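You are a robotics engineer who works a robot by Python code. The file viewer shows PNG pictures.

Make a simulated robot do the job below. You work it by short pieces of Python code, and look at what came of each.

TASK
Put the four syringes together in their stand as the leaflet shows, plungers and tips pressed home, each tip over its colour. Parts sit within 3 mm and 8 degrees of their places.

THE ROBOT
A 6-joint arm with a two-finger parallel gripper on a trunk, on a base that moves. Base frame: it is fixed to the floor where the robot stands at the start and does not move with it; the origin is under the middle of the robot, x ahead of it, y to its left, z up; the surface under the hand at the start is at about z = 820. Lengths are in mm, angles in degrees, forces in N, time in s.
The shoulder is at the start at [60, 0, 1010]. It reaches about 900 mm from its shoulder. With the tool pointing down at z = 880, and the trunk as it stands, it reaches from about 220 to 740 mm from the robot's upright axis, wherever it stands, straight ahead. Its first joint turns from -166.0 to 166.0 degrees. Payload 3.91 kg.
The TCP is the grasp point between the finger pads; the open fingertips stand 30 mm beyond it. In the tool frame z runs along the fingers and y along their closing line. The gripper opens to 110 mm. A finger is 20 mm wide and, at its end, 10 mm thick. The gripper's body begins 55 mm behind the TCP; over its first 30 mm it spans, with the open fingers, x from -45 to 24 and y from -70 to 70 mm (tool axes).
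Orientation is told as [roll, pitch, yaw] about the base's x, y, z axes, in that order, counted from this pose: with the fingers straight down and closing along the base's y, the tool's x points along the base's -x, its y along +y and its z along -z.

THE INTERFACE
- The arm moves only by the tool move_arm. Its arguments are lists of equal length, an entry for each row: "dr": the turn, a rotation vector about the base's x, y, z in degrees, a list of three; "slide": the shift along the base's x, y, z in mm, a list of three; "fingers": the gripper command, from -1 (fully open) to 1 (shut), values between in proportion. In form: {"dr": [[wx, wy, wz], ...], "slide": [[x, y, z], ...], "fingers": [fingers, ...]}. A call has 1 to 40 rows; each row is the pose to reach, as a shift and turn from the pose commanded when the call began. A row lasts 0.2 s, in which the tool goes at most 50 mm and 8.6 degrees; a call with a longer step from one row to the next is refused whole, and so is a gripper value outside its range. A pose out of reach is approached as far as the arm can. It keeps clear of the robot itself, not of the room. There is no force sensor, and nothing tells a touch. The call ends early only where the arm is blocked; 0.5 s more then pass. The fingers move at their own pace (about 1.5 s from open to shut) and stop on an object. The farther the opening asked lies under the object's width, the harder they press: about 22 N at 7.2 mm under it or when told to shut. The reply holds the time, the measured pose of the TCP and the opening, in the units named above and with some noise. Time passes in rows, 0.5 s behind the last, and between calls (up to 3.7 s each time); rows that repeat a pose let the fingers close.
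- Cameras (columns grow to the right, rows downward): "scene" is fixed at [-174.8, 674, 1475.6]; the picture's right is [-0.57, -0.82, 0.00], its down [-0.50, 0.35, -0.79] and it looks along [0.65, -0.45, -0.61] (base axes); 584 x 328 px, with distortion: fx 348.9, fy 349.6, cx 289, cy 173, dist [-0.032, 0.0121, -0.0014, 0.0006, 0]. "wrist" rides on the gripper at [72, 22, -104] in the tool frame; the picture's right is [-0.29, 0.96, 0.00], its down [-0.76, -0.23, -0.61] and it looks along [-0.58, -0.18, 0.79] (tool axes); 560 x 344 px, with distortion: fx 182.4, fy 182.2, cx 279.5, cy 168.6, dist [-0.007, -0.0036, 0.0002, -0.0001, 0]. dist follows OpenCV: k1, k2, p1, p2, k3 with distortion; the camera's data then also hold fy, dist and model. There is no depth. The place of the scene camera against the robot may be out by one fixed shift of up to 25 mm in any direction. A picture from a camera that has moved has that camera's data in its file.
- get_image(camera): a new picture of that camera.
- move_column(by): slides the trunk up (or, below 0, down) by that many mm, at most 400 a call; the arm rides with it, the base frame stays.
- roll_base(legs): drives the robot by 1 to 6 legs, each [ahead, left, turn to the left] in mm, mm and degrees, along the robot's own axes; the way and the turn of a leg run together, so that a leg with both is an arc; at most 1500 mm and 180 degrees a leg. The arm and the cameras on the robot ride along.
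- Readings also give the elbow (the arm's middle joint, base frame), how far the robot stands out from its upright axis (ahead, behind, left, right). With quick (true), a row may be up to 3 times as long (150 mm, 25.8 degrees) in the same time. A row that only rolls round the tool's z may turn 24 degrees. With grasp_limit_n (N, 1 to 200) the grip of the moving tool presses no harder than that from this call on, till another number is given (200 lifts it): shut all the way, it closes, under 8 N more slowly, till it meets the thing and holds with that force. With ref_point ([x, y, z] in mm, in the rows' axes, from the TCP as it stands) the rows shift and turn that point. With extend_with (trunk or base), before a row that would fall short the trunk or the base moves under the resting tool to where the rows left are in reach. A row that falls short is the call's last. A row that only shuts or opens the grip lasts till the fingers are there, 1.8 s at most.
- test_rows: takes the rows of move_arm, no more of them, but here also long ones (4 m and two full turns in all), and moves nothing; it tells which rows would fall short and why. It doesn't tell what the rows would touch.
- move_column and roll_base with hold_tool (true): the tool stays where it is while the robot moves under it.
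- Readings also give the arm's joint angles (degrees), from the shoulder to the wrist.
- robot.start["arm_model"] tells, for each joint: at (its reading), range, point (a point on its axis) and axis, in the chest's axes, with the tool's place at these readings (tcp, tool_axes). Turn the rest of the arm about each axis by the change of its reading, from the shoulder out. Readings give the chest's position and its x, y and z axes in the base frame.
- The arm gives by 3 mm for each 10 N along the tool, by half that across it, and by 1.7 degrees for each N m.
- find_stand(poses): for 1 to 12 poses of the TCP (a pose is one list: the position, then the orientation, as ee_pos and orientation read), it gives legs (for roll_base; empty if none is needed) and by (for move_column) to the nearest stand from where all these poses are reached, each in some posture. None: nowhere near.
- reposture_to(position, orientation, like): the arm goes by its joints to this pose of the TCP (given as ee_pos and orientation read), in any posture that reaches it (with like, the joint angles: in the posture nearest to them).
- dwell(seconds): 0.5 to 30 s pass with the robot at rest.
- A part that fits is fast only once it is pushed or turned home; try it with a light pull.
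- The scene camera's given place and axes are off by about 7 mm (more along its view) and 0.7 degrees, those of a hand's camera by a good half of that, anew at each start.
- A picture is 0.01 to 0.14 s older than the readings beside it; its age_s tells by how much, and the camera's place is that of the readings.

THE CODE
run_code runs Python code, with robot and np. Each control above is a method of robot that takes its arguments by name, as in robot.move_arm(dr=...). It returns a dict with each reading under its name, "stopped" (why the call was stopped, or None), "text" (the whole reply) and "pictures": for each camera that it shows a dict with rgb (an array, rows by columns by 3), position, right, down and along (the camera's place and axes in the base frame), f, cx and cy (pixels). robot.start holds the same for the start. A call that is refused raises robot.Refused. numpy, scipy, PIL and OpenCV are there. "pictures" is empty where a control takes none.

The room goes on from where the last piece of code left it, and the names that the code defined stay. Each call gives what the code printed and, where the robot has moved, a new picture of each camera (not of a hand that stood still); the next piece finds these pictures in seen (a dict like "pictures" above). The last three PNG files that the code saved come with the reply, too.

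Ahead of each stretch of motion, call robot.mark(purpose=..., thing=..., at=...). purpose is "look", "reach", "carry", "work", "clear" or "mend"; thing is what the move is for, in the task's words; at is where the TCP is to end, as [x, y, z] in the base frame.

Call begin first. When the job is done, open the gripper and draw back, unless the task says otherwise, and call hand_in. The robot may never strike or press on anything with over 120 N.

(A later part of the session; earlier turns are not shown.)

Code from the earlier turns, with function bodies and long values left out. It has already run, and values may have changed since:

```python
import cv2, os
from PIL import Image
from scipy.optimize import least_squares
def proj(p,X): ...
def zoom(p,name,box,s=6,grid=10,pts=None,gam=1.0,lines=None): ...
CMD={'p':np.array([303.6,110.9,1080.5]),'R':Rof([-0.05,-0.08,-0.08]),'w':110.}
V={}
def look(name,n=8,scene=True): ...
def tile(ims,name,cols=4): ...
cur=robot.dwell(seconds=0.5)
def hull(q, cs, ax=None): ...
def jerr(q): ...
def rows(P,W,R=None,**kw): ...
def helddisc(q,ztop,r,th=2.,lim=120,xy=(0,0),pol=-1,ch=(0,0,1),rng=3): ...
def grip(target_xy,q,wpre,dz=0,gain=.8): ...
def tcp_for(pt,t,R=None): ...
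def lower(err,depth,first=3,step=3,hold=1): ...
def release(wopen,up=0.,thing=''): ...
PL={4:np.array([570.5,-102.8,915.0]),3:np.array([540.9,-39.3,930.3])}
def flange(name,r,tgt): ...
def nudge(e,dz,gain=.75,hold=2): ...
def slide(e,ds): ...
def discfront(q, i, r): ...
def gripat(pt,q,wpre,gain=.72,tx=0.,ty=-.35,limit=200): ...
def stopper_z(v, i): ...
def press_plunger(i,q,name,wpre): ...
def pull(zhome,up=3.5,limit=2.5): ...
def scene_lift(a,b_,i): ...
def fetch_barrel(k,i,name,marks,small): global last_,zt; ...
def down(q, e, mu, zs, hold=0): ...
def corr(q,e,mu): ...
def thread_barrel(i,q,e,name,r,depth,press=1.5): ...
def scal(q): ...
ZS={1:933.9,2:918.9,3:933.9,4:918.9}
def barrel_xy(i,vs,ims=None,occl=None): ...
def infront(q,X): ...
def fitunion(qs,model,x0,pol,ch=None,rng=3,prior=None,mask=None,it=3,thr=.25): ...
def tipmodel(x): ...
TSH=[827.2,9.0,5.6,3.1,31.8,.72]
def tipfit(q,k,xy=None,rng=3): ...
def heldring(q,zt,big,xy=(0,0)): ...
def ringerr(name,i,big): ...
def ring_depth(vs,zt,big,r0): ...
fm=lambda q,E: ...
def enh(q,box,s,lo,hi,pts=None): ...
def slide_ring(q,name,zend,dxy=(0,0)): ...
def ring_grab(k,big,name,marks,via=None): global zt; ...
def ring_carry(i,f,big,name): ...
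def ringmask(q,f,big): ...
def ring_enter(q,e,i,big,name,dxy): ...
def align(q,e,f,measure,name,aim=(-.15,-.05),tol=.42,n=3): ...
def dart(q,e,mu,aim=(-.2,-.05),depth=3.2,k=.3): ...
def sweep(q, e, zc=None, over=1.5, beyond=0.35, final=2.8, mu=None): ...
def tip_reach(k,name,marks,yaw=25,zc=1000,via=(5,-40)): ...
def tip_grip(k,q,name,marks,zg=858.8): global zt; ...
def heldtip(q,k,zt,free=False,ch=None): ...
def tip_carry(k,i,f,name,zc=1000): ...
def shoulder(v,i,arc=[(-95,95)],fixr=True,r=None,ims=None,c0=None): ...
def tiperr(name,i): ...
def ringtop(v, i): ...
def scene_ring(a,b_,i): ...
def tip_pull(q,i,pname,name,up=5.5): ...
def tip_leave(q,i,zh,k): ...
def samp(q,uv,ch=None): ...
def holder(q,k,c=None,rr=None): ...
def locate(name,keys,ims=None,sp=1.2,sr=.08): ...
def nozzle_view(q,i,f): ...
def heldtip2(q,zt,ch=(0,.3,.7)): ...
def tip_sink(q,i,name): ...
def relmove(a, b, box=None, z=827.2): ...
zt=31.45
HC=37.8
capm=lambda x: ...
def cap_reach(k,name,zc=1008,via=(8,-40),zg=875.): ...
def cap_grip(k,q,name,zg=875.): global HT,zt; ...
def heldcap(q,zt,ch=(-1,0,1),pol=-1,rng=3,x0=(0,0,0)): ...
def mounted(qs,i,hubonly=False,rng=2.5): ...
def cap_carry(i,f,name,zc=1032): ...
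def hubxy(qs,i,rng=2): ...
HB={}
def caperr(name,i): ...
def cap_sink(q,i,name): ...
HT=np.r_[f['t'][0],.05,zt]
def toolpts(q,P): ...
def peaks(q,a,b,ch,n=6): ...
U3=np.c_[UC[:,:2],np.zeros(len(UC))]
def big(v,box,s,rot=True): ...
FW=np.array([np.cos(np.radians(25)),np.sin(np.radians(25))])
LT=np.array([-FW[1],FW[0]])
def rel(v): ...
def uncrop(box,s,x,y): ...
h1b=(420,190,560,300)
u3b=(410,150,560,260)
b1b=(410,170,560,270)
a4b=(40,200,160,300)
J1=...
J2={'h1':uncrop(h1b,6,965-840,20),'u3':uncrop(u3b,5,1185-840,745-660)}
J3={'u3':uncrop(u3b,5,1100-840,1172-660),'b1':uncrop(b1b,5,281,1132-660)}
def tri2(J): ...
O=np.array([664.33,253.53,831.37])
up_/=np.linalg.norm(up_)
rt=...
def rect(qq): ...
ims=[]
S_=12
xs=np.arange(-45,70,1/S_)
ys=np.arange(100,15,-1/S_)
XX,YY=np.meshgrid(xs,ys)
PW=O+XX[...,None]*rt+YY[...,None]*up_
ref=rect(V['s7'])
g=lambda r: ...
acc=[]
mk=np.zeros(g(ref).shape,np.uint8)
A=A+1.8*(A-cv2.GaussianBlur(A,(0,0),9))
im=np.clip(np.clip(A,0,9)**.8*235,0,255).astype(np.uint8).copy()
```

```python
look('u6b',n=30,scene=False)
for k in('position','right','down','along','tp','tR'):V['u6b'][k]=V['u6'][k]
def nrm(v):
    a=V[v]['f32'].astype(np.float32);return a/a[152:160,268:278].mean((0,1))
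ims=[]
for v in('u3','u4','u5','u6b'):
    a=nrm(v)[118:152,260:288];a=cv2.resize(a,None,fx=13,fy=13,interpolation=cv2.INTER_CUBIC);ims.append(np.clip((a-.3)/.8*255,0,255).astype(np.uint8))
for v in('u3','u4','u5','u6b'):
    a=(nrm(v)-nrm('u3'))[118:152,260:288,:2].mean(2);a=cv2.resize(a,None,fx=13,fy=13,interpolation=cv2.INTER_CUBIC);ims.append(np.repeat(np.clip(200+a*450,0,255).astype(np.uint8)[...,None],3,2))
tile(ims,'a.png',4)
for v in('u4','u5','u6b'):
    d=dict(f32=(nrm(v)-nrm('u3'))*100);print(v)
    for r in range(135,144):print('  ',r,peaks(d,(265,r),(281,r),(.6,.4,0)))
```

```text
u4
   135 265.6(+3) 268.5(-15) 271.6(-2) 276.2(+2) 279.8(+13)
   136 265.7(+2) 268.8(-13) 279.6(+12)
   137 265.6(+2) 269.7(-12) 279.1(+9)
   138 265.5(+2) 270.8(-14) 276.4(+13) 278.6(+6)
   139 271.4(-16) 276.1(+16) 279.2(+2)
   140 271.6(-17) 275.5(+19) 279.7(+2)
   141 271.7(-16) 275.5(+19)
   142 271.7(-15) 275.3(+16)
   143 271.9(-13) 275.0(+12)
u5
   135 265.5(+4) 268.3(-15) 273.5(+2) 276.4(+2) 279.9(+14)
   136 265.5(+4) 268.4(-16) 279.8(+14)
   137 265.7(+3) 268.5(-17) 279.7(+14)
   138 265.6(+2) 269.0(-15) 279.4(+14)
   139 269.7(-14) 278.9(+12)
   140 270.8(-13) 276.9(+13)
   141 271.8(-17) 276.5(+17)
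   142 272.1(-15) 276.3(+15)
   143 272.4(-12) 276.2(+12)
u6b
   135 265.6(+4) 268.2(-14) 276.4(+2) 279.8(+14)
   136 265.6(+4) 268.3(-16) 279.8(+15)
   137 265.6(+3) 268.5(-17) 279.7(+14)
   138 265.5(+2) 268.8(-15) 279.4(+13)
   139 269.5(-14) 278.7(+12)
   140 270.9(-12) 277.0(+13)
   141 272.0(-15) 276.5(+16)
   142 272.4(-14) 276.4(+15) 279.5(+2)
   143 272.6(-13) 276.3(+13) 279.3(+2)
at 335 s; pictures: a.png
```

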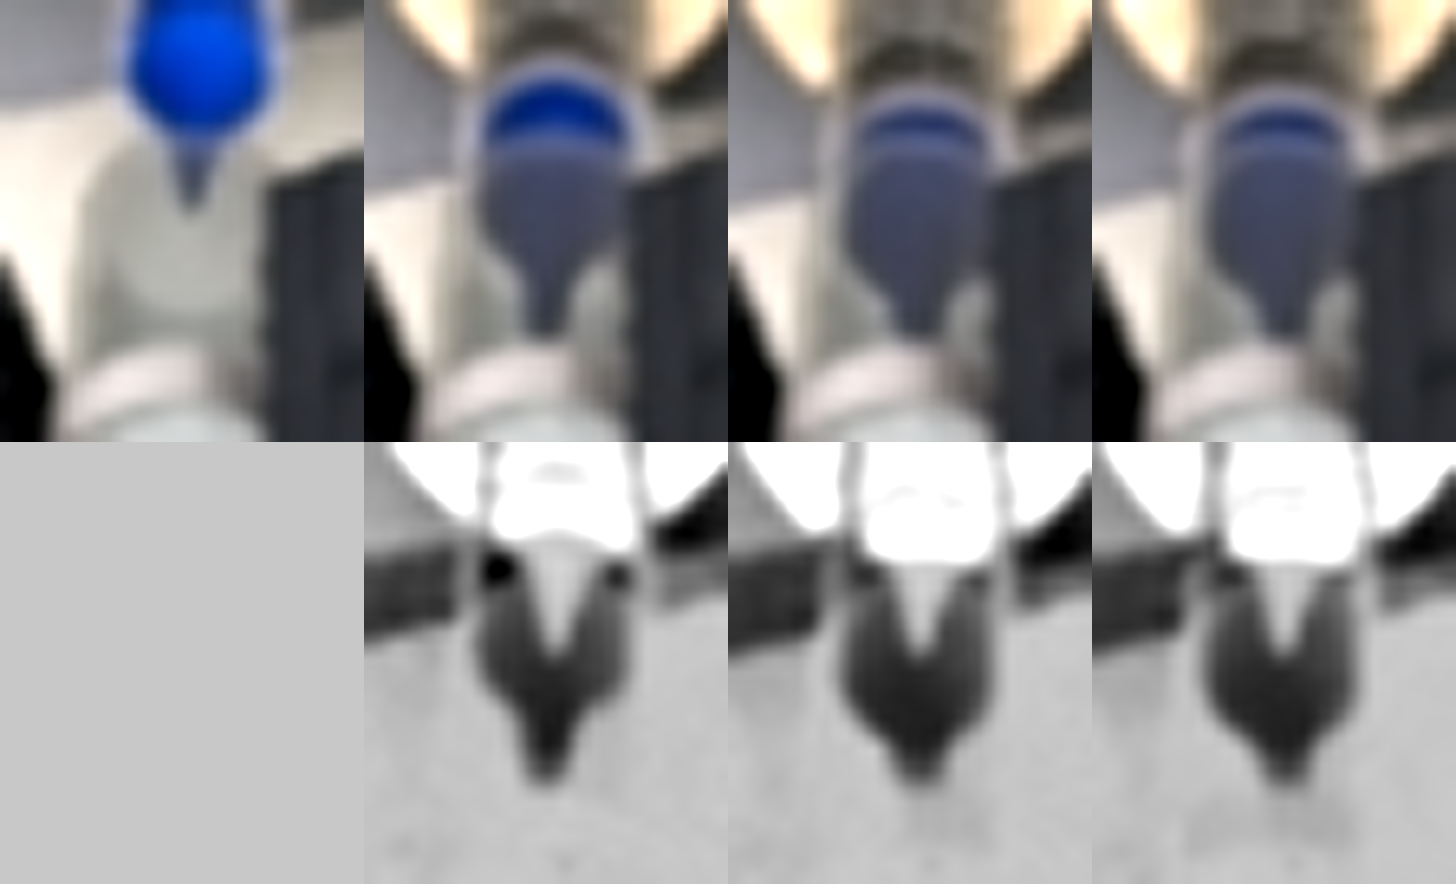

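```python
d=(FW+LT)/np.sqrt(2);b=np.array([570.75,-101.7])
rows([np.r_[b+d*s,z] for s,z in((0,975.4),(.1,976.6),(.5,976.6),(.95,976.4),(1.35,975.9),(1.1,974.7),(.9,972.8))],[0]*7)
q,e=caperr('u7',4)
rel('u7')
tile([enh(V[v],(250,100,300,175),12,10,150) for v in('u6','u7')],'a.png')
```

```text
cmd [ 571.06 -100.85  972.8 ] [ 0.  0. 25.] read [569.4, -102.9, 972.8] [-0.1, 0.3, 24.9] w 15.5 t 336.4 
u7 true [ 570.73 -101.17  973.24] [-0.18  0.34 24.97] true-cmd [-0.33 -0.31  0.44] marks ['Lpink', 'Lgreen', 'Lor', 'Lblue'] rms 0.08
  mouth against the hub top [ 0.24  1.62 -2.83]
u7  vert 116.6(+3) 118.3(-5) 119.7(+6) 121.6(-13) 125.1(+15) 126.9(-10) 129.7(-4) 144.0(+24)
  row 126.5 267.5(-9) 269.5(+6) 277.3(-3) 279.0(+5) 281.4(-12)
  row 131 263.5(-2) 265.4(+8) 267.7(-11) 278.7(+8) 280.9(-6) 283.1(-9)
  row 134 263.6(+3) 267.6(-20) 277.8(+2) 279.8(-6) 283.4(-2)
  row 141 262.4(+17) 264.6(-16) 268.7(-8) 270.3(-6) 277.4(+8) 280.2(-14)
at 336 s; pictures: scene, wrist, a.png
```

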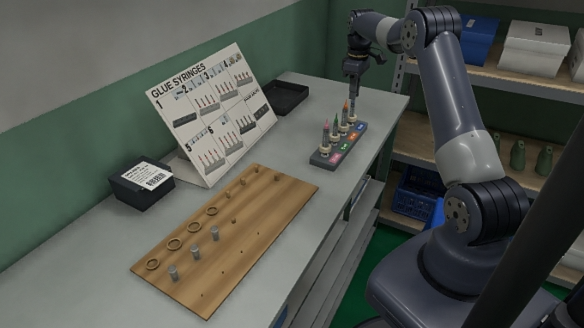

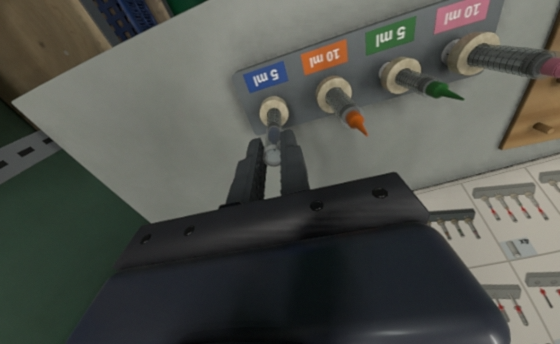

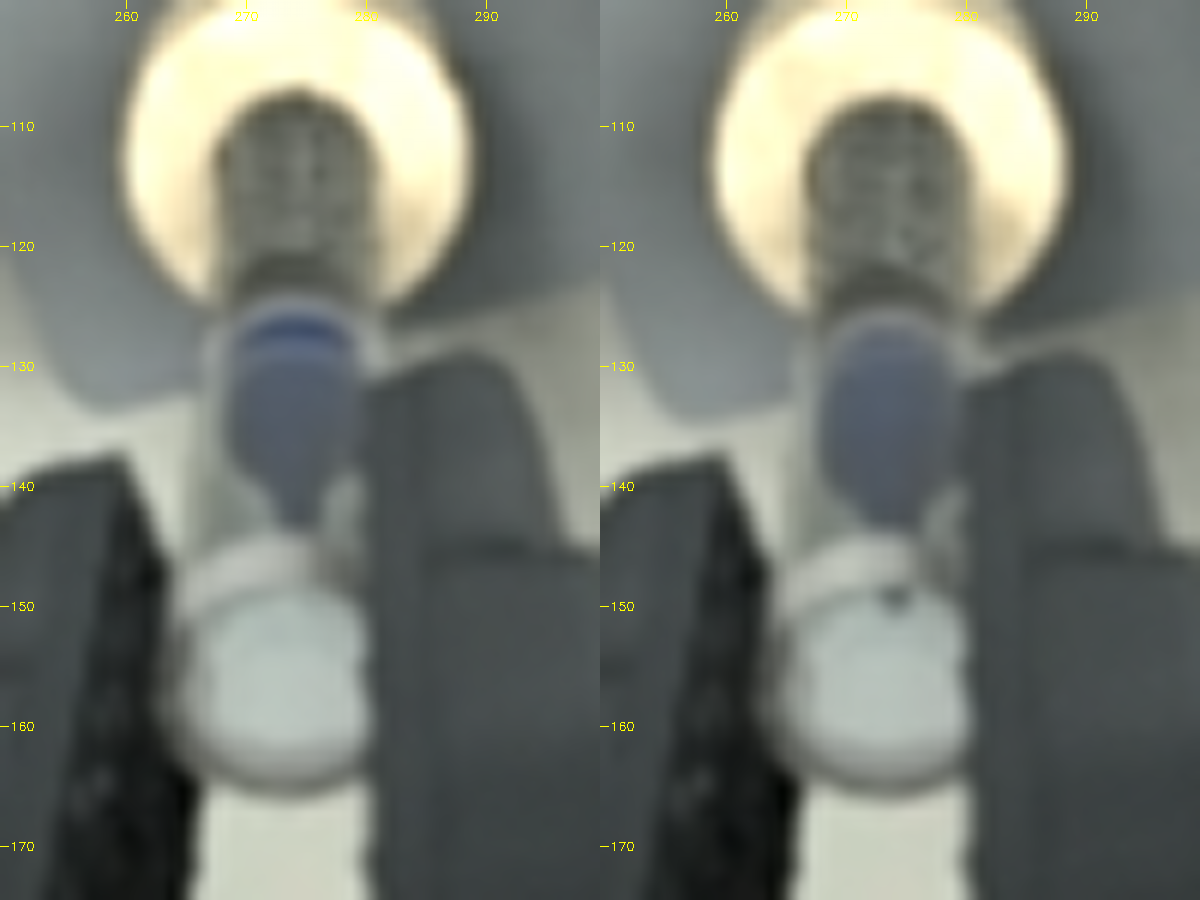

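```python
def cap_seat(q,i,name,press=1.2,g=.85):
    robot.mark(purpose='carry',thing='cap',at=[*PL[i][:2],ZS[i]+zt])
    e=(q['tp']+q['tR']@HT)[:2]-PL[i][:2];b=CMD['p'].copy();z1=ZS[i]+zt-press-.3
    rows([np.r_[b[:2]-e*g*s,b[2]+(z1-b[2])*t] for s,t in((.7,.35),(1,.72),(1,1))],[0]*3)
    q,e=caperr(name,i);print('mouth above shoulder %.2f'%(e[2]+9),'off axis',(q['tp']+q['tR']@HT)[:2]-PL[i][:2]);return q,e
q,e=cap_seat(q,4,'u8')
rel('u8')
def ovl(v,i,box=(255,110,295,172),s=13):
    qq=V[v];pts=np.concatenate([hull(qq,cs)[::3] for cs in tipmodel([*PL[i][:2],ZS[i],*TSH[1:]])]);return enh(qq,box,s,20,140,pts)
tile([enh(V['u7'],(255,110,295,172),13,20,140),enh(V['u8'],(255,110,295,172),13,20,140),ovl('u8',4)],'a.png')
```

```text
cmd [ 570.47 -102.49  965.57] [ 0.  0. 25.] read [569.1, -102.9, 968.5] [-0.1, 0.1, 24.9] w 15.5 t 337.2 
u8 true [ 570.   -102.19  968.03] [-0.17  0.1  24.98] true-cmd [-0.48  0.3   2.46] marks ['Lpink', 'Lgreen', 'Lor', 'Lblue'] rms 0.11
  mouth against the hub top [-0.32  0.69 -8.04]
mouth above shoulder 0.96 off axis [0.13 0.99]
u8  vert 116.5(+4) 117.6(-2) 121.5(+5) 124.2(-12) 125.9(+5) 127.5(+8) 129.6(-11) 144.0(+24)
  row 126.5 264.7(+21) 266.8(-22) 268.2(-18) 273.3(+7) 274.8(-5) 281.2(+17) 283.4(-14)
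  row 131 265.9(+5) 269.6(-8) 278.1(+7) 281.2(-10)
  row 134 265.4(+7) 267.8(-16) 277.3(+2) 280.0(-6) 283.4(-2)
  row 141 262.4(+17) 264.6(-13) 267.3(-16) 277.3(+2) 280.1(-4)
at 337 s; pictures: scene, wrist, a.png
```

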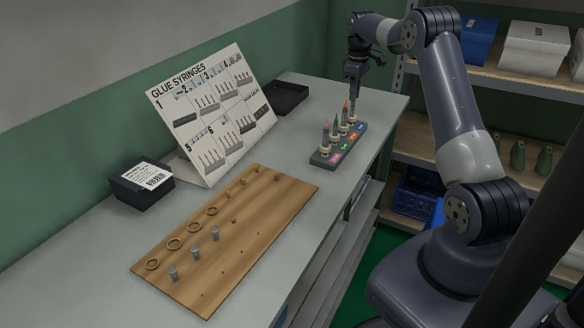

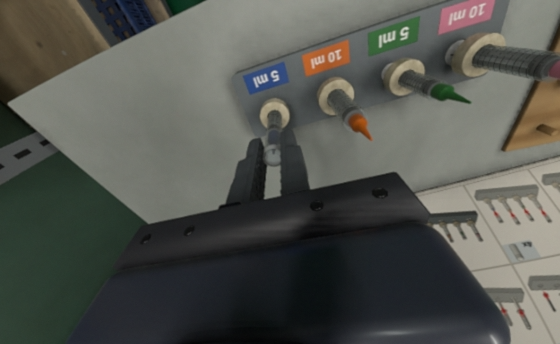

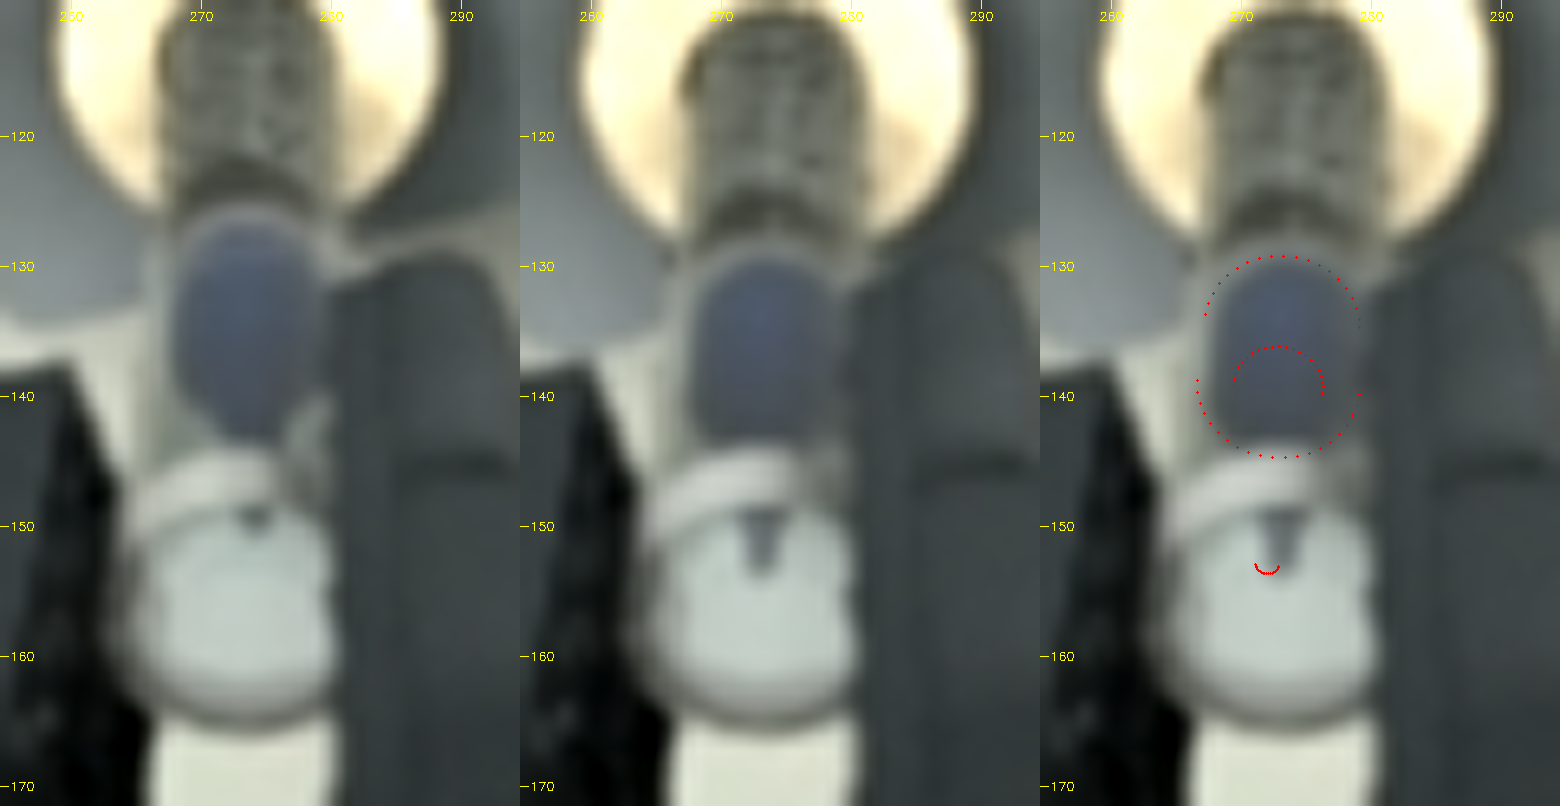

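```python
def cap_leave(q,i):
    robot.mark(purpose='clear',thing='cap',at=[*CMD['p'][:2],1025])
    e=(q['tp']+q['tR']@HT)[:2]-PL[i][:2];b=np.r_[CMD['p'][:2]-e*.4,q['tp'][2]]
    rows([b+[0,0,d] for d in(-.5,0,0,0)],[0,19,25,30])
cap_leave(q,4)
q=cap_reach(3,'v1',zc=1024)
Image.fromarray(zoom(q['S'],None,(305,75,385,175),10,0,None,.8)).save('b.png')
```

```text
cmd [ 570.42 -102.88  968.03] [ 0.  0. 25.] read [568.7, -104.2, 966.2] [0.1, 0.3, 25.0] w 29.8 t 338.1 
cmd [377.63 502.97 878.  ] [ 0.  0. 25.] read [376.1, 500.8, 879.6] [0.0, 0.2, 25.0] w 33.6 t 343.3 
v1 true [376.15 501.68 878.41] [-0.12  0.17 24.95] true-cmd [-1.48 -1.28  0.41] marks ['H2', 'H1'] rms 0.43
cap [376.34 501.95] rms 0.30 in tool [-0.44  0.26 51.21]
at 343 s; pictures: scene, wrist, a.png, b.png
```

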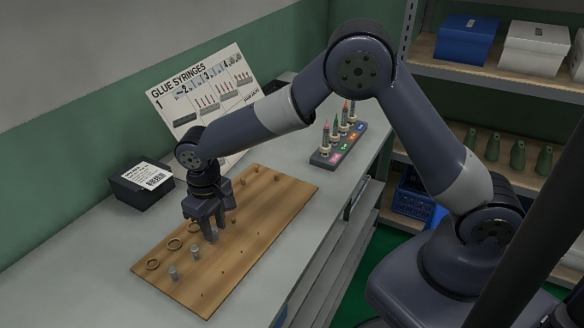

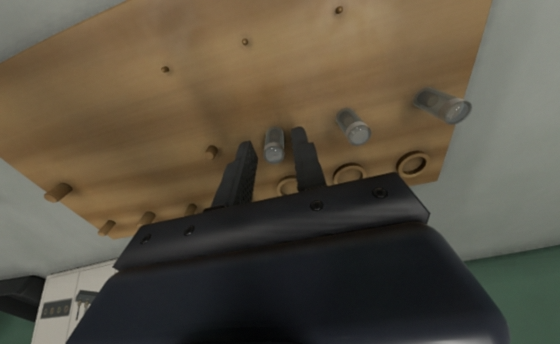

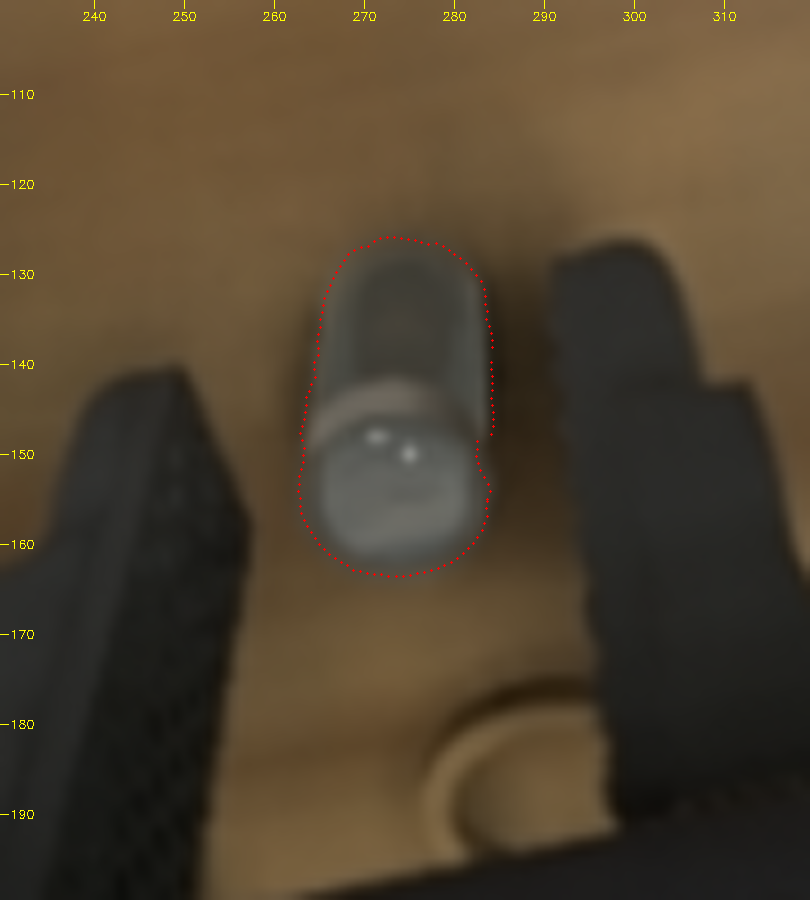

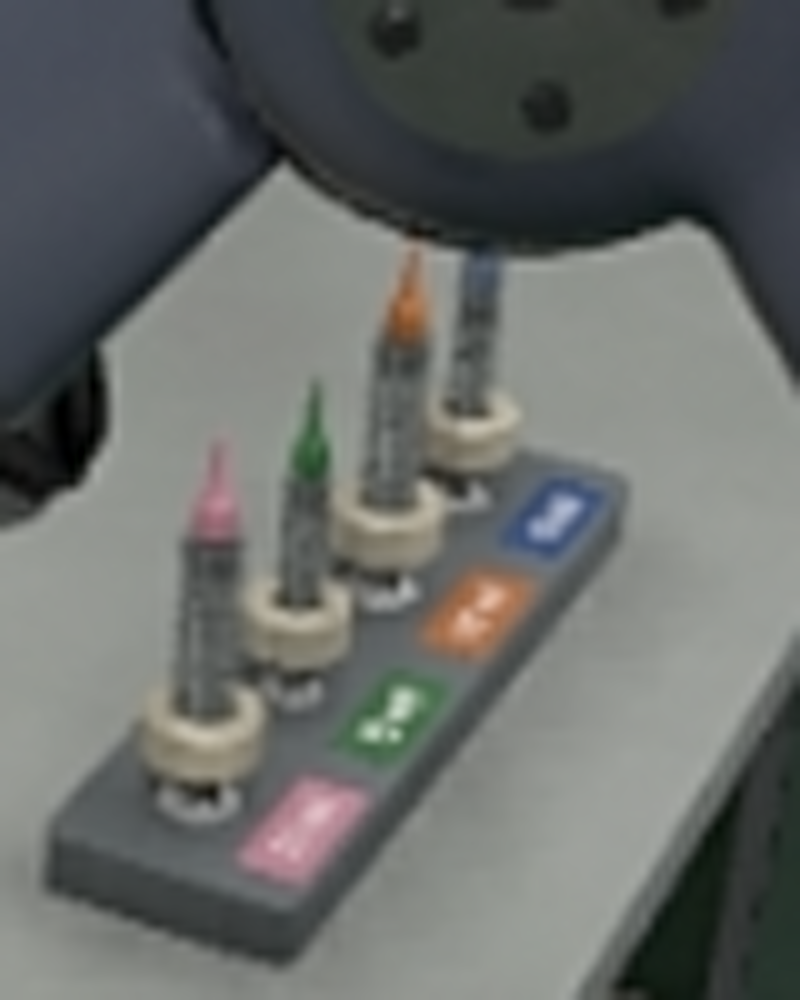

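```python
q=cap_grip(3,q,'v2')
f=heldcap(q,zt)
assert 14.5<cur['gripper_width']<16.5 and abs(f['t'][0])<4
q=cap_carry(3,f,'v3',zc=1034)
x,Es,er=hubxy([q],3);print(x-PL[3][:2],er)
rel('v3')
print(peaks(q,(273.5,146),(272.7,172),(.6,.4,0)))
tile([enh(V['v2'],(250,100,300,175),10,0,130,f['E']),enh(q,(250,100,300,175),10,10,150,np.r_[f['E'],Es[0]]),enh(q,(120,100,220,200),7,10,150)],'a.png')
```

```text
cmd [377.76 503.13 874.71] [ 0.  0. 25.] read [376.7, 502.5, 875.9] [-0.1, 0.1, 24.8] w 15.6 t 345.1 
v2 true [376.72 503.29 874.98] [-0.09  0.18 24.91] true-cmd [-1.04  0.16  0.27] marks ['H2', 'H1'] rms 0.46
zt 47.78403108075656
  cap [ 1.07 -0.1 ] lean -0.09 rms 0.11 47
cmd [ 542.44  -37.65 1019.28] [ 0.  0. 25.] read [542.5, -43.2, 1018.7] [-0.1, 0.1, 24.7] w 15.6 t 349.8 
v3 true [ 542.66  -42.69 1019.35] [-0.05  0.08 24.89] true-cmd [ 0.22 -5.04  0.07] marks ['Lpink', 'Lgreen', 'Lor', 'Lblue'] rms 0.23
[ 0.03 -0.24] 0.1953835907129977
v3  vert 116.7(+11) 120.6(-8) 125.6(+5) 127.9(-3) 140.2(-6) 142.5(+16) 145.6(-4)
  row 126.5 264.3(+3) 269.3(-4) 272.2(+4) 273.8(-2) 275.3(-4) 276.8(+5) 279.2(+11) 282.2(-5)
  row 131 262.5(+2) 264.6(-9) 269.9(+2) 271.8(+2) 276.3(-9) 278.0(+8) 280.2(-8) 283.1(-12)
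  row 134 264.6(-8) 270.2(+2) 279.8(-22)
  row 141 262.4(+10) 263.9(-13) 269.4(+3) 271.6(+2) 279.9(-16)
146.5(-12) 147.9(+6) 152.0(+3) 160.3(-10) 162.9(-13) 164.8(+32)
at 350 s; pictures: scene, wrist
```

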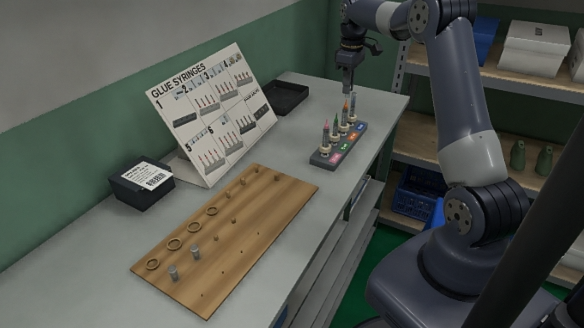

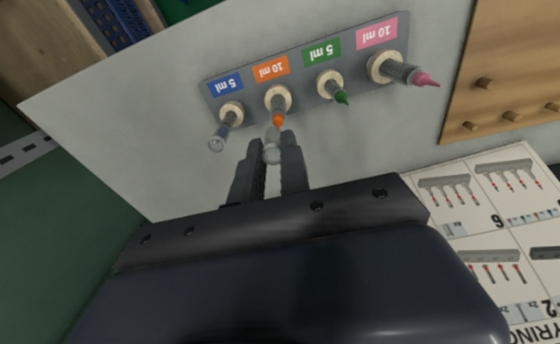

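```python
HB[3]=x.copy()
HT=np.r_[f['t'][0],-.05,zt]
def cap_sink(q,i,name,mu):
    e=q['tp']+q['tR']@HT-np.r_[HB[i],ZS[i]+9];print(e);assert np.linalg.norm(e[:2])<5
    z0=q['tp'][2]-e[2]
    down(q,e,np.array(mu),[z0+h for h in(25,18,11,6.5,3.8,2.7)],hold=0)
    return caperr(name,i)
q,e=cap_sink(q,3,'v4',[-.3,-1.0])
rel('v4')
def capov(v,i):
    qq=V[v];cb=toolpts(qq,HT+7.95*U3);ct=toolpts(qq,HT-[0,0,HC]+7.95*U3)
    hb=proj(qq,np.r_[HB[i],ZS[i]]+5.6*U3);ht=proj(qq,np.r_[HB[i],ZS[i]+9]+5.6*U3)
    print(v,'cap bottom',cb.min(0),cb.max(0),'cap top',ct.min(0),ct.max(0));print('   hub bottom',hb.min(0),hb.max(0),'hub top',ht.min(0),ht.max(0))
    return enh(qq,(258,112,292,170),14,10,150,np.r_[cb[::3],ct[::3],hb[::3],ht[::3]])
tile([enh(q,(258,112,292,170),14,10,150),capov('v4',3),enh(V['v3'],(200,95,250,160),12,10,150)],'c.png')
```

```text
[ 0.76 -3.51 28.67]
cmd [542.07 -37.17 992.98] [ 0.  0. 25.] read [540.1, -38.4, 992.8] [0.0, 0.1, 24.8] w 15.6 t 351.4 
v4 true [541.25 -37.41 993.44] [-0.14  0.02 24.91] true-cmd [-0.81 -0.24  0.45] marks ['Lpink', 'Lgreen', 'Lor', 'Lblue'] rms 0.25
  mouth against the hub top [-0.57  1.72  2.75]
v4  vert 117.1(-8) 120.0(+13) 122.3(-3) 123.6(+5) 127.7(-7) 132.4(-2) 137.8(+13) 140.1(-4) 142.5(+17) 145.6(-4)
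  row 126.5 262.9(+10) 264.6(-12) 267.6(-2) 274.5(+2) 277.0(-3) 279.7(+10)
  row 131 262.6(+5) 265.2(-11) 267.5(-5) 278.1(+10) 280.3(-7) 283.0(-13)
  row 134 262.4(+2) 265.5(-15) 273.6(-2) 277.7(+13) 279.9(-22) 283.4(-2)
  row 141 262.4(+11) 263.8(-11) 265.1(-9) 269.5(-10) 272.8(+14) 276.2(-3) 279.9(-17)
v4 cap bottom [264.81 125.87] [281.96 141.47] cap top [261.76 147.36] [282.64 164.8 ]
   hub bottom [266.17 123.35] [277.61 133.94] hub top [265.62 127.33] [277.53 138.2 ]
at 351 s; pictures: scene, wrist, c.png
```

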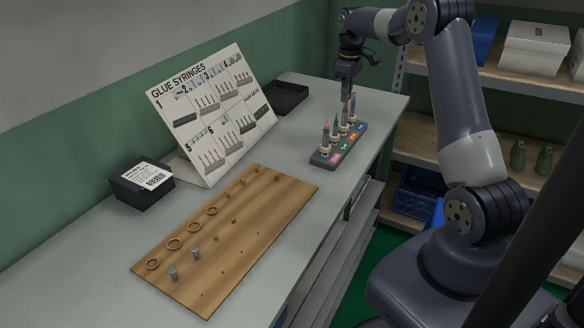

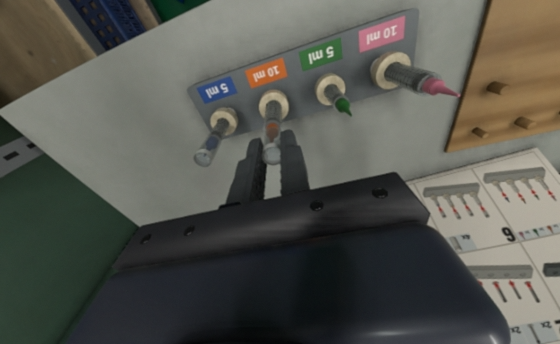

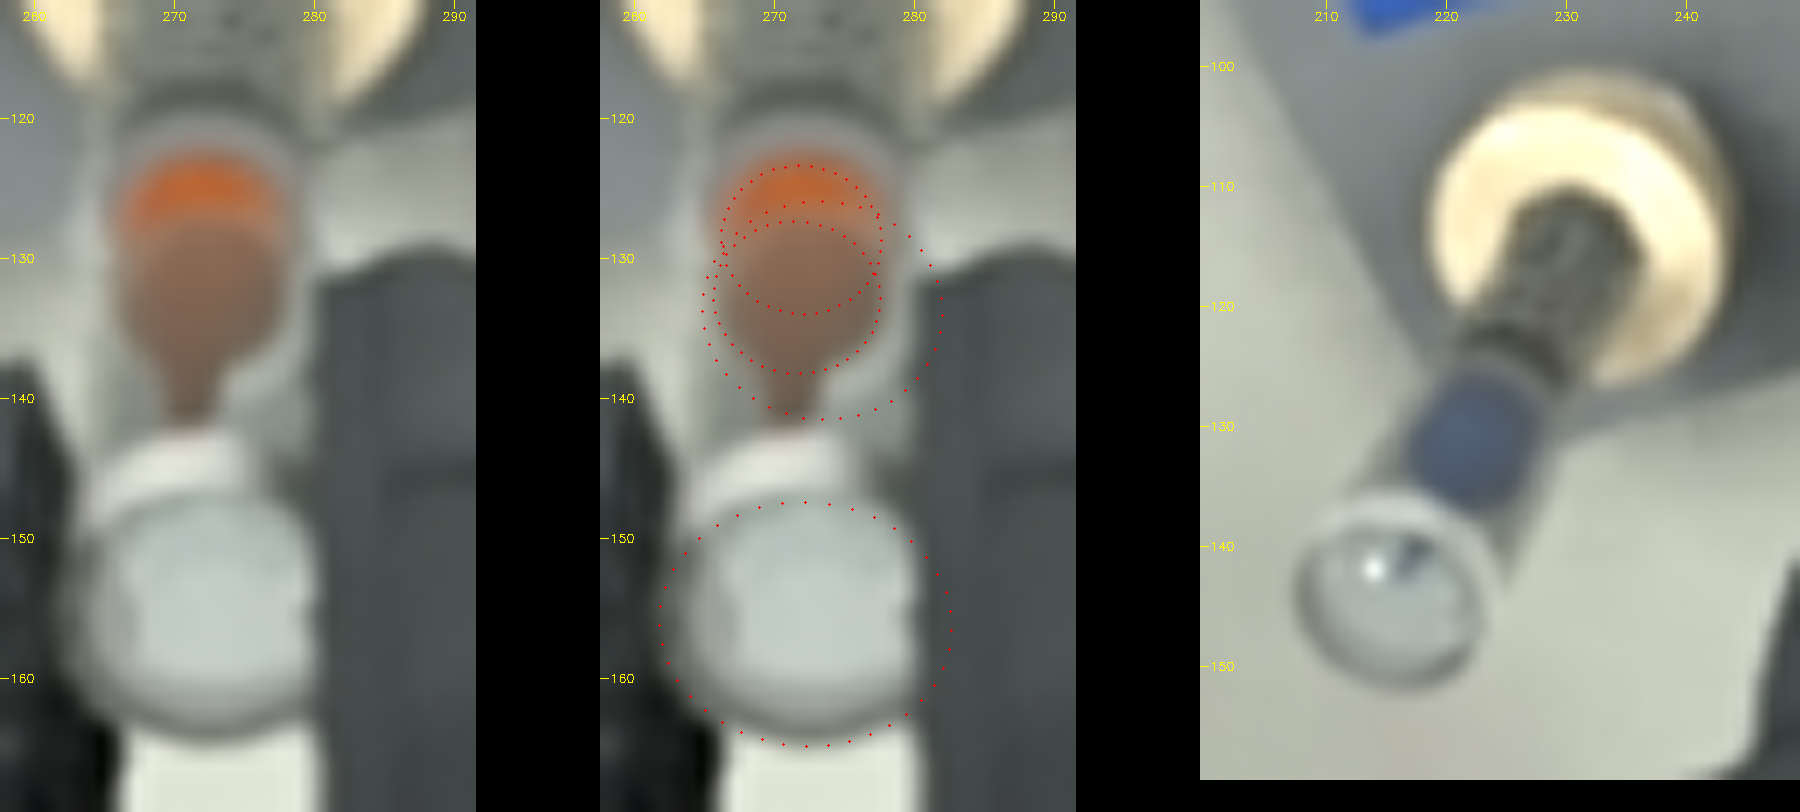

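```python
def cap_enter(q,e,mu,beyond=.2):
    now=(q['tp']-q['cmd'][0]);n_=np.linalg.norm(e[:2]);d=-e[:2]*(1+beyond/max(n_,.3))+.3*(now[:2]-np.array(mu))
    zc=q['tp'][2]-e[2]+.3-.3;b=CMD['p'][:2].copy()
    return rows([np.r_[b+d*s,zc-h] for s,h in((.45,-.9),(.7,.2),(.88,.6),(1,.9),(1,2.6))],[0]*5)
cap_enter(q,e,[-.5,-.6])
q,e=caperr('v5',3)
rel('v5')
tile([enh(V['v4'],(258,112,292,170),14,10,150),enh(q,(258,112,292,170),14,10,150),capov('v5',3)],'a.png')
```

```text
cmd [542.6  -38.97 988.08] [ 0.  0. 25.] read [539.7, -39.5, 991.0] [-0.2, 0.0, 24.7] w 15.6 t 352.7 
v5 true [541.66 -39.24 990.21] [-0.12  0.01 24.91] true-cmd [-0.94 -0.27  2.13] marks ['Lpink', 'Lgreen', 'Lor', 'Lblue'] rms 0.26
  mouth against the hub top [-0.16 -0.1  -0.47]
v5  vert 117.9(-11) 120.6(+15) 123.0(-3) 124.7(+6) 127.8(-6) 131.7(-2) 139.6(+7) 142.4(+19) 145.6(-5)
  row 126.5 264.3(+9) 266.5(-12) 271.4(+4) 277.2(-5) 281.3(+9) 282.7(-2) 283.5(+2)
  row 131 263.0(+2) 264.6(-8) 267.3(-11) 278.4(+5) 280.8(-4) 283.3(-10)
  row 134 264.5(-6) 266.5(-16) 273.6(-2) 278.1(+3) 280.2(-13)
  row 141 262.4(+11) 263.9(-10) 269.7(-7) 273.6(+13) 276.1(-4) 279.9(-16)
v5 cap bottom [264.81 125.87] [281.96 141.47] cap top [261.76 147.36] [282.64 164.8 ]
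   hub bottom [267.9  124.59] [279.51 135.29] hub top [267.41 128.69] [279.51 139.68]
at 353 s; pictures: scene, wrist, a.png
```

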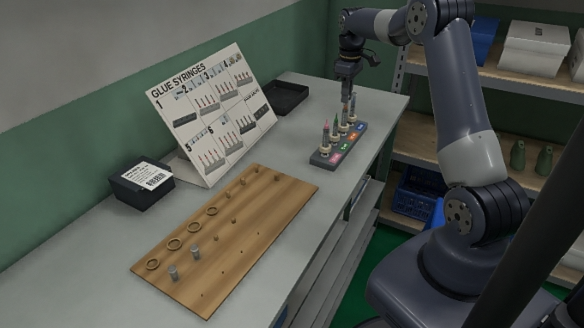

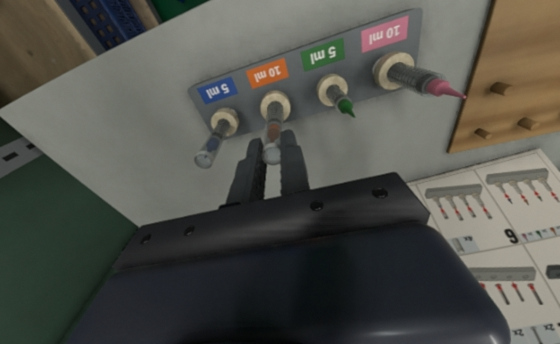

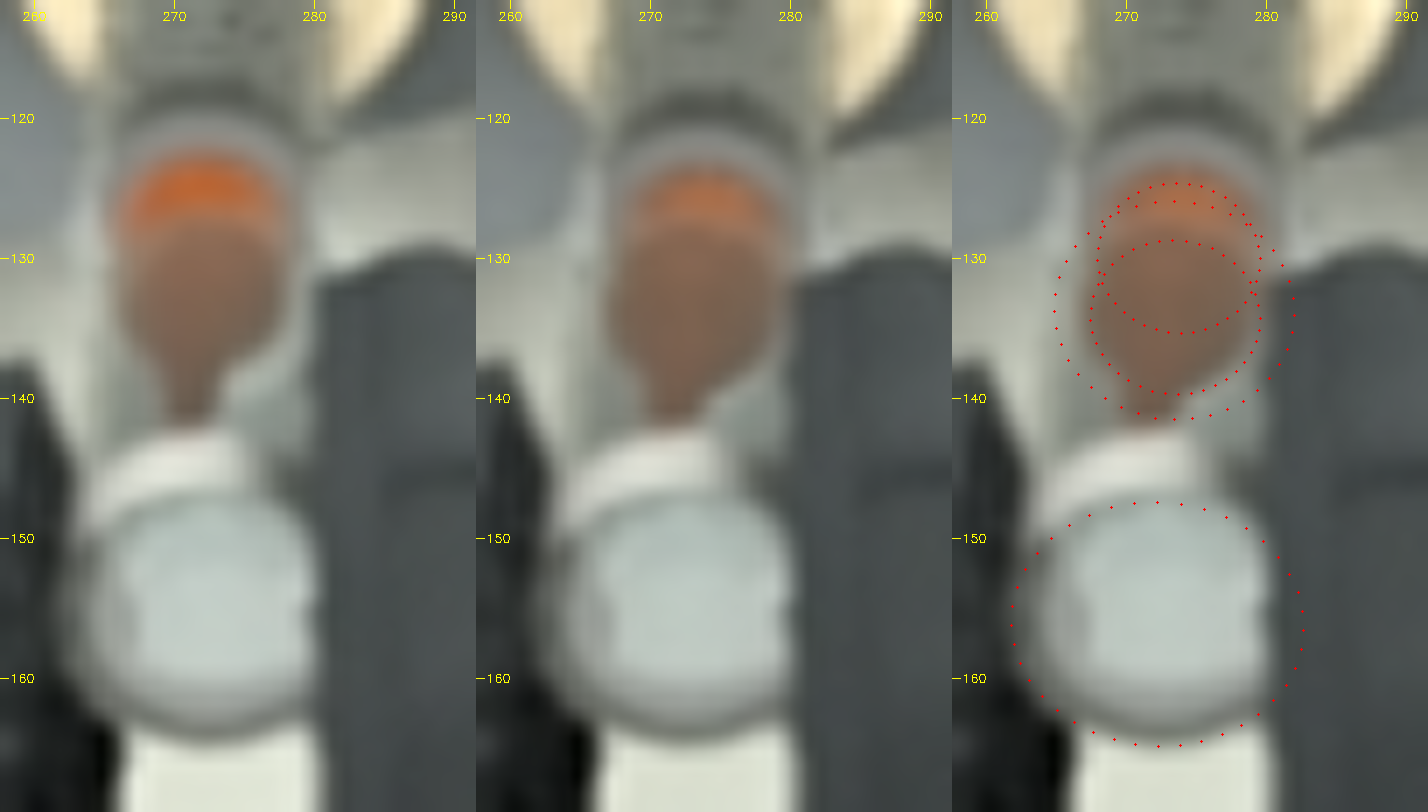

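```python
def cap_slide(q,dv,amp=1.2):
    robot.mark(purpose='mend',thing='cap',at=[*CMD['p'][:2],q['tp'][2]-3.5])
    d=np.array(dv,float);d=(d[0]*FW+d[1]*LT)/np.linalg.norm(d);b=CMD['p'][:2].copy();z=q['tp'][2]
    return rows([np.r_[b+d*s*amp,z+h] for s,h in((0.05,0.),(.37,0.05),(.7,-.15),(1,-.6),(.8,-1.8),(.55,-3.4))],[0]*6)
cap_slide(q,(.35,-.93),1.1)
q,e=caperr('v6',3)
rel('v6')
tile([enh(V['v5'],(258,112,292,170),14,10,150),enh(q,(258,112,292,170),14,10,150),capov('v6',3)],'a.png')
```

```text
cmd [543.04 -39.4  986.81] [ 0.  0. 25.] read [541.7, -39.2, 986.7] [-0.1, 0.1, 24.7] w 15.6 t 354.2 
v6 true [542.33 -39.55 986.92] [ 0.02  0.06 24.9 ] true-cmd [-0.71 -0.15  0.11] marks ['Lpink', 'Lgreen', 'Lor', 'Lblue'] rms 0.23
  mouth against the hub top [ 0.42 -0.31 -3.76]
v6  vert 118.5(-11) 122.0(+15) 124.2(-7) 125.9(+7) 129.4(-4) 134.5(-2) 138.5(-2) 140.0(-2) 142.4(+28) 145.6(-7)
  row 126.5 264.6(+9) 266.6(-12) 269.2(-2) 270.8(+3) 274.4(-2) 276.8(-2) 278.9(+3) 280.3(-2) 281.5(+10) 283.4(+8)
  row 131 263.1(+3) 264.7(-7) 266.9(-9) 278.3(+3) 280.5(-8) 283.3(-8)
  row 134 264.6(-8) 266.6(-15) 279.9(-10) 283.4(-2)
  row 141 262.4(+11) 263.9(-10) 270.1(-8) 273.6(-3) 275.6(+12) 279.9(-17)
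v6 cap bottom [264.81 125.87] [281.96 141.47] cap top [261.76 147.36] [282.64 164.8 ]
   hub bottom [268.   125.51] [279.81 136.36] hub top [267.53 129.71] [279.85 140.85]
at 354 s; pictures: scene, wrist, a.png
```

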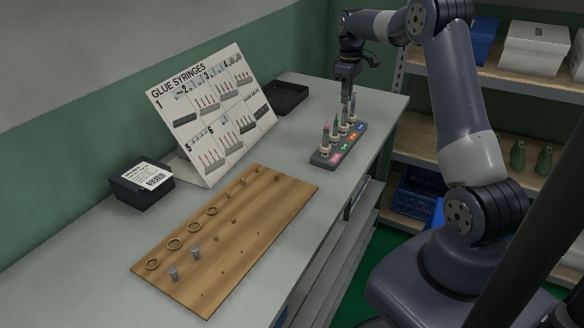

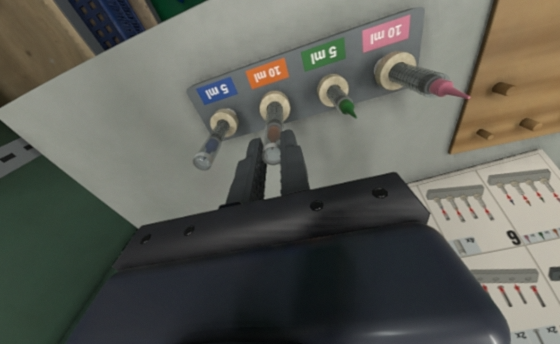

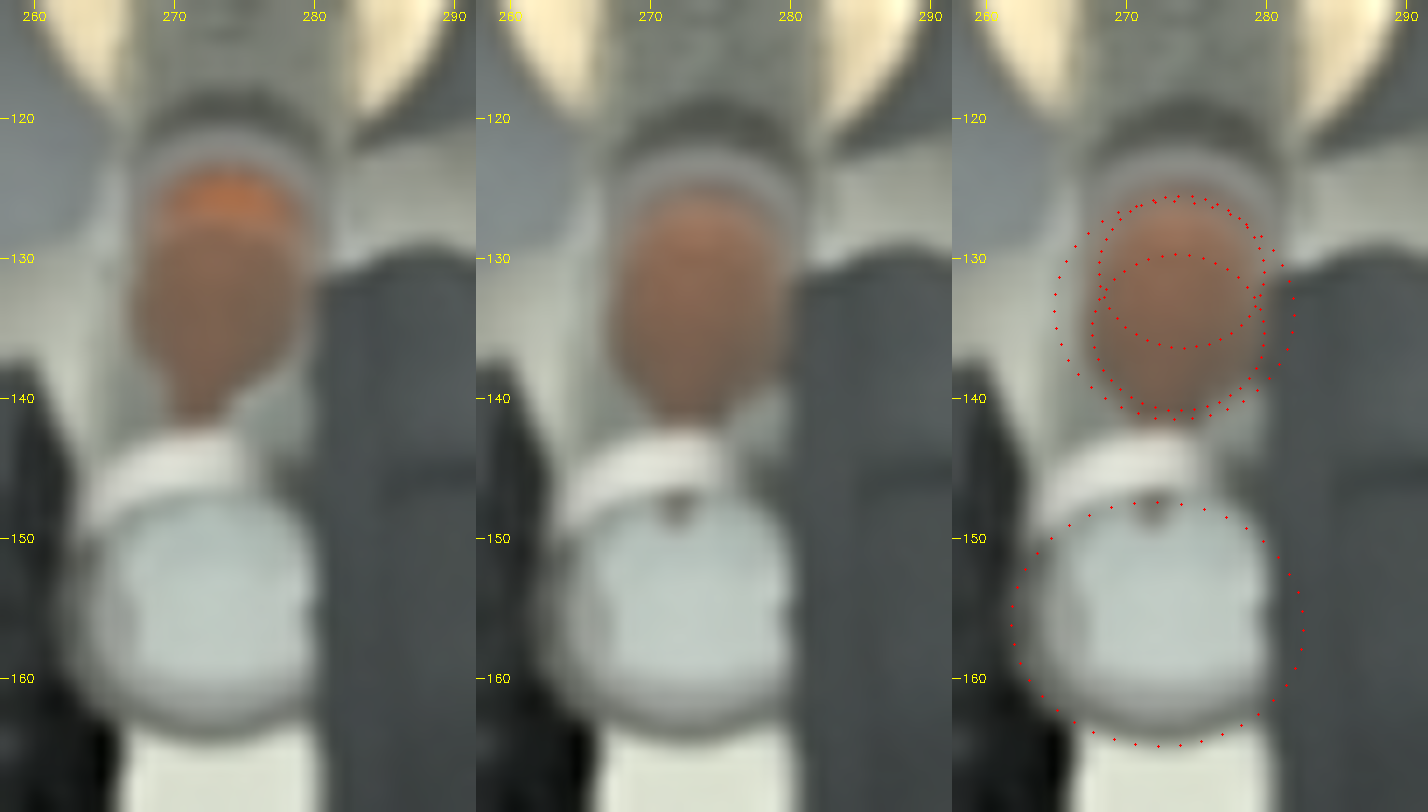

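```python
q,e=cap_seat(q,3,'v7',press=1.2,g=.6)
tile([enh(V['v6'],(255,110,295,172),13,20,150),enh(q,(255,110,295,172),13,20,150),ovl('v7',3)],'a.png')
```

```text
cmd [542.76 -39.06 980.18] [ 0.  0. 25.] read [540.4, -39.2, 981.2] [-0.1, 0.0, 24.8] w 15.6 t 355.1 
v7 true [540.96 -38.57 981.99] [-0.06 -0.14 24.9 ] true-cmd [-1.81  0.5   1.8 ] marks ['Lpink', 'Lgreen', 'Lor', 'Lblue'] rms 0.29
  mouth against the hub top [-0.77  0.68 -8.7 ]
mouth above shoulder 0.30 off axis [-0.74  0.44]
at 355 s; pictures: scene, wrist, a.png
```

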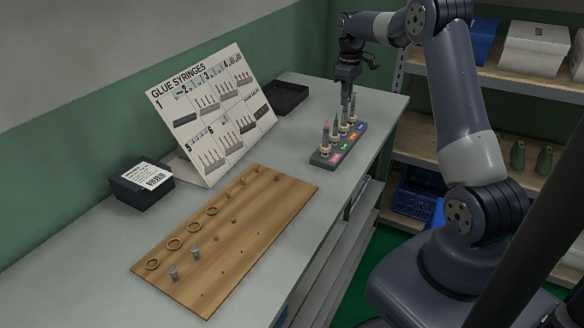

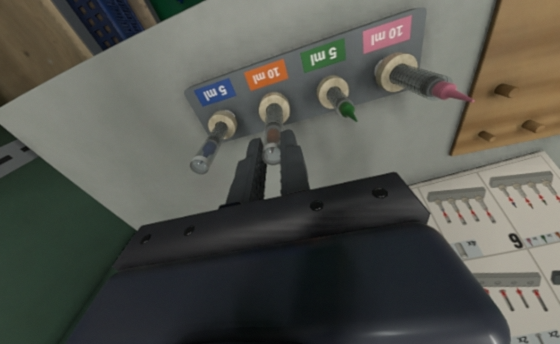

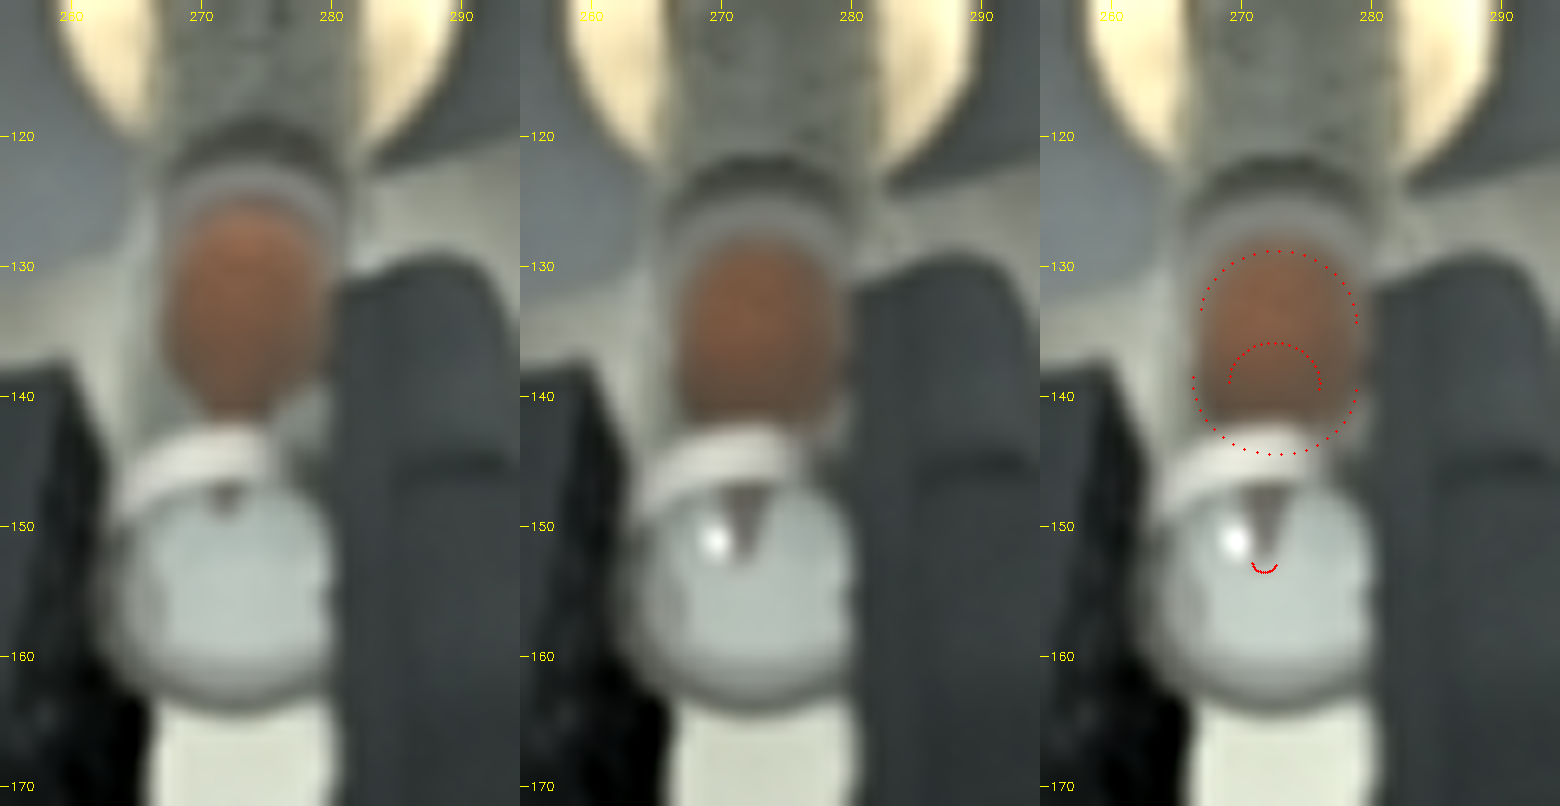

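```python
cap_leave(q,3)
q=cap_reach(2,'x1',zc=1036)
Image.fromarray(zoom(q['S'],None,(305,75,385,175),10,0,None,.8)).save('b.png')
```

```text
cmd [543.06 -39.24 981.99] [ 0.  0. 25.] read [540.9, -39.6, 982.5] [0.1, 0.2, 24.9] w 30.1 t 356.4 
cmd [351.77 562.79 878.  ] [ 0.  0. 25.] read [350.2, 561.3, 878.7] [-0.1, 0.2, 24.6] w 33.9 t 361.8 
x1 true [351.44 563.47 878.22] [ 0.04  0.13 24.69] true-cmd [-0.32  0.69  0.22] marks [] rms -1.00
cap [351.71 561.84] rms 0.21 in tool [ 0.32 -1.63 51.02]
at 362 s; pictures: scene, wrist, a.png, b.png
```

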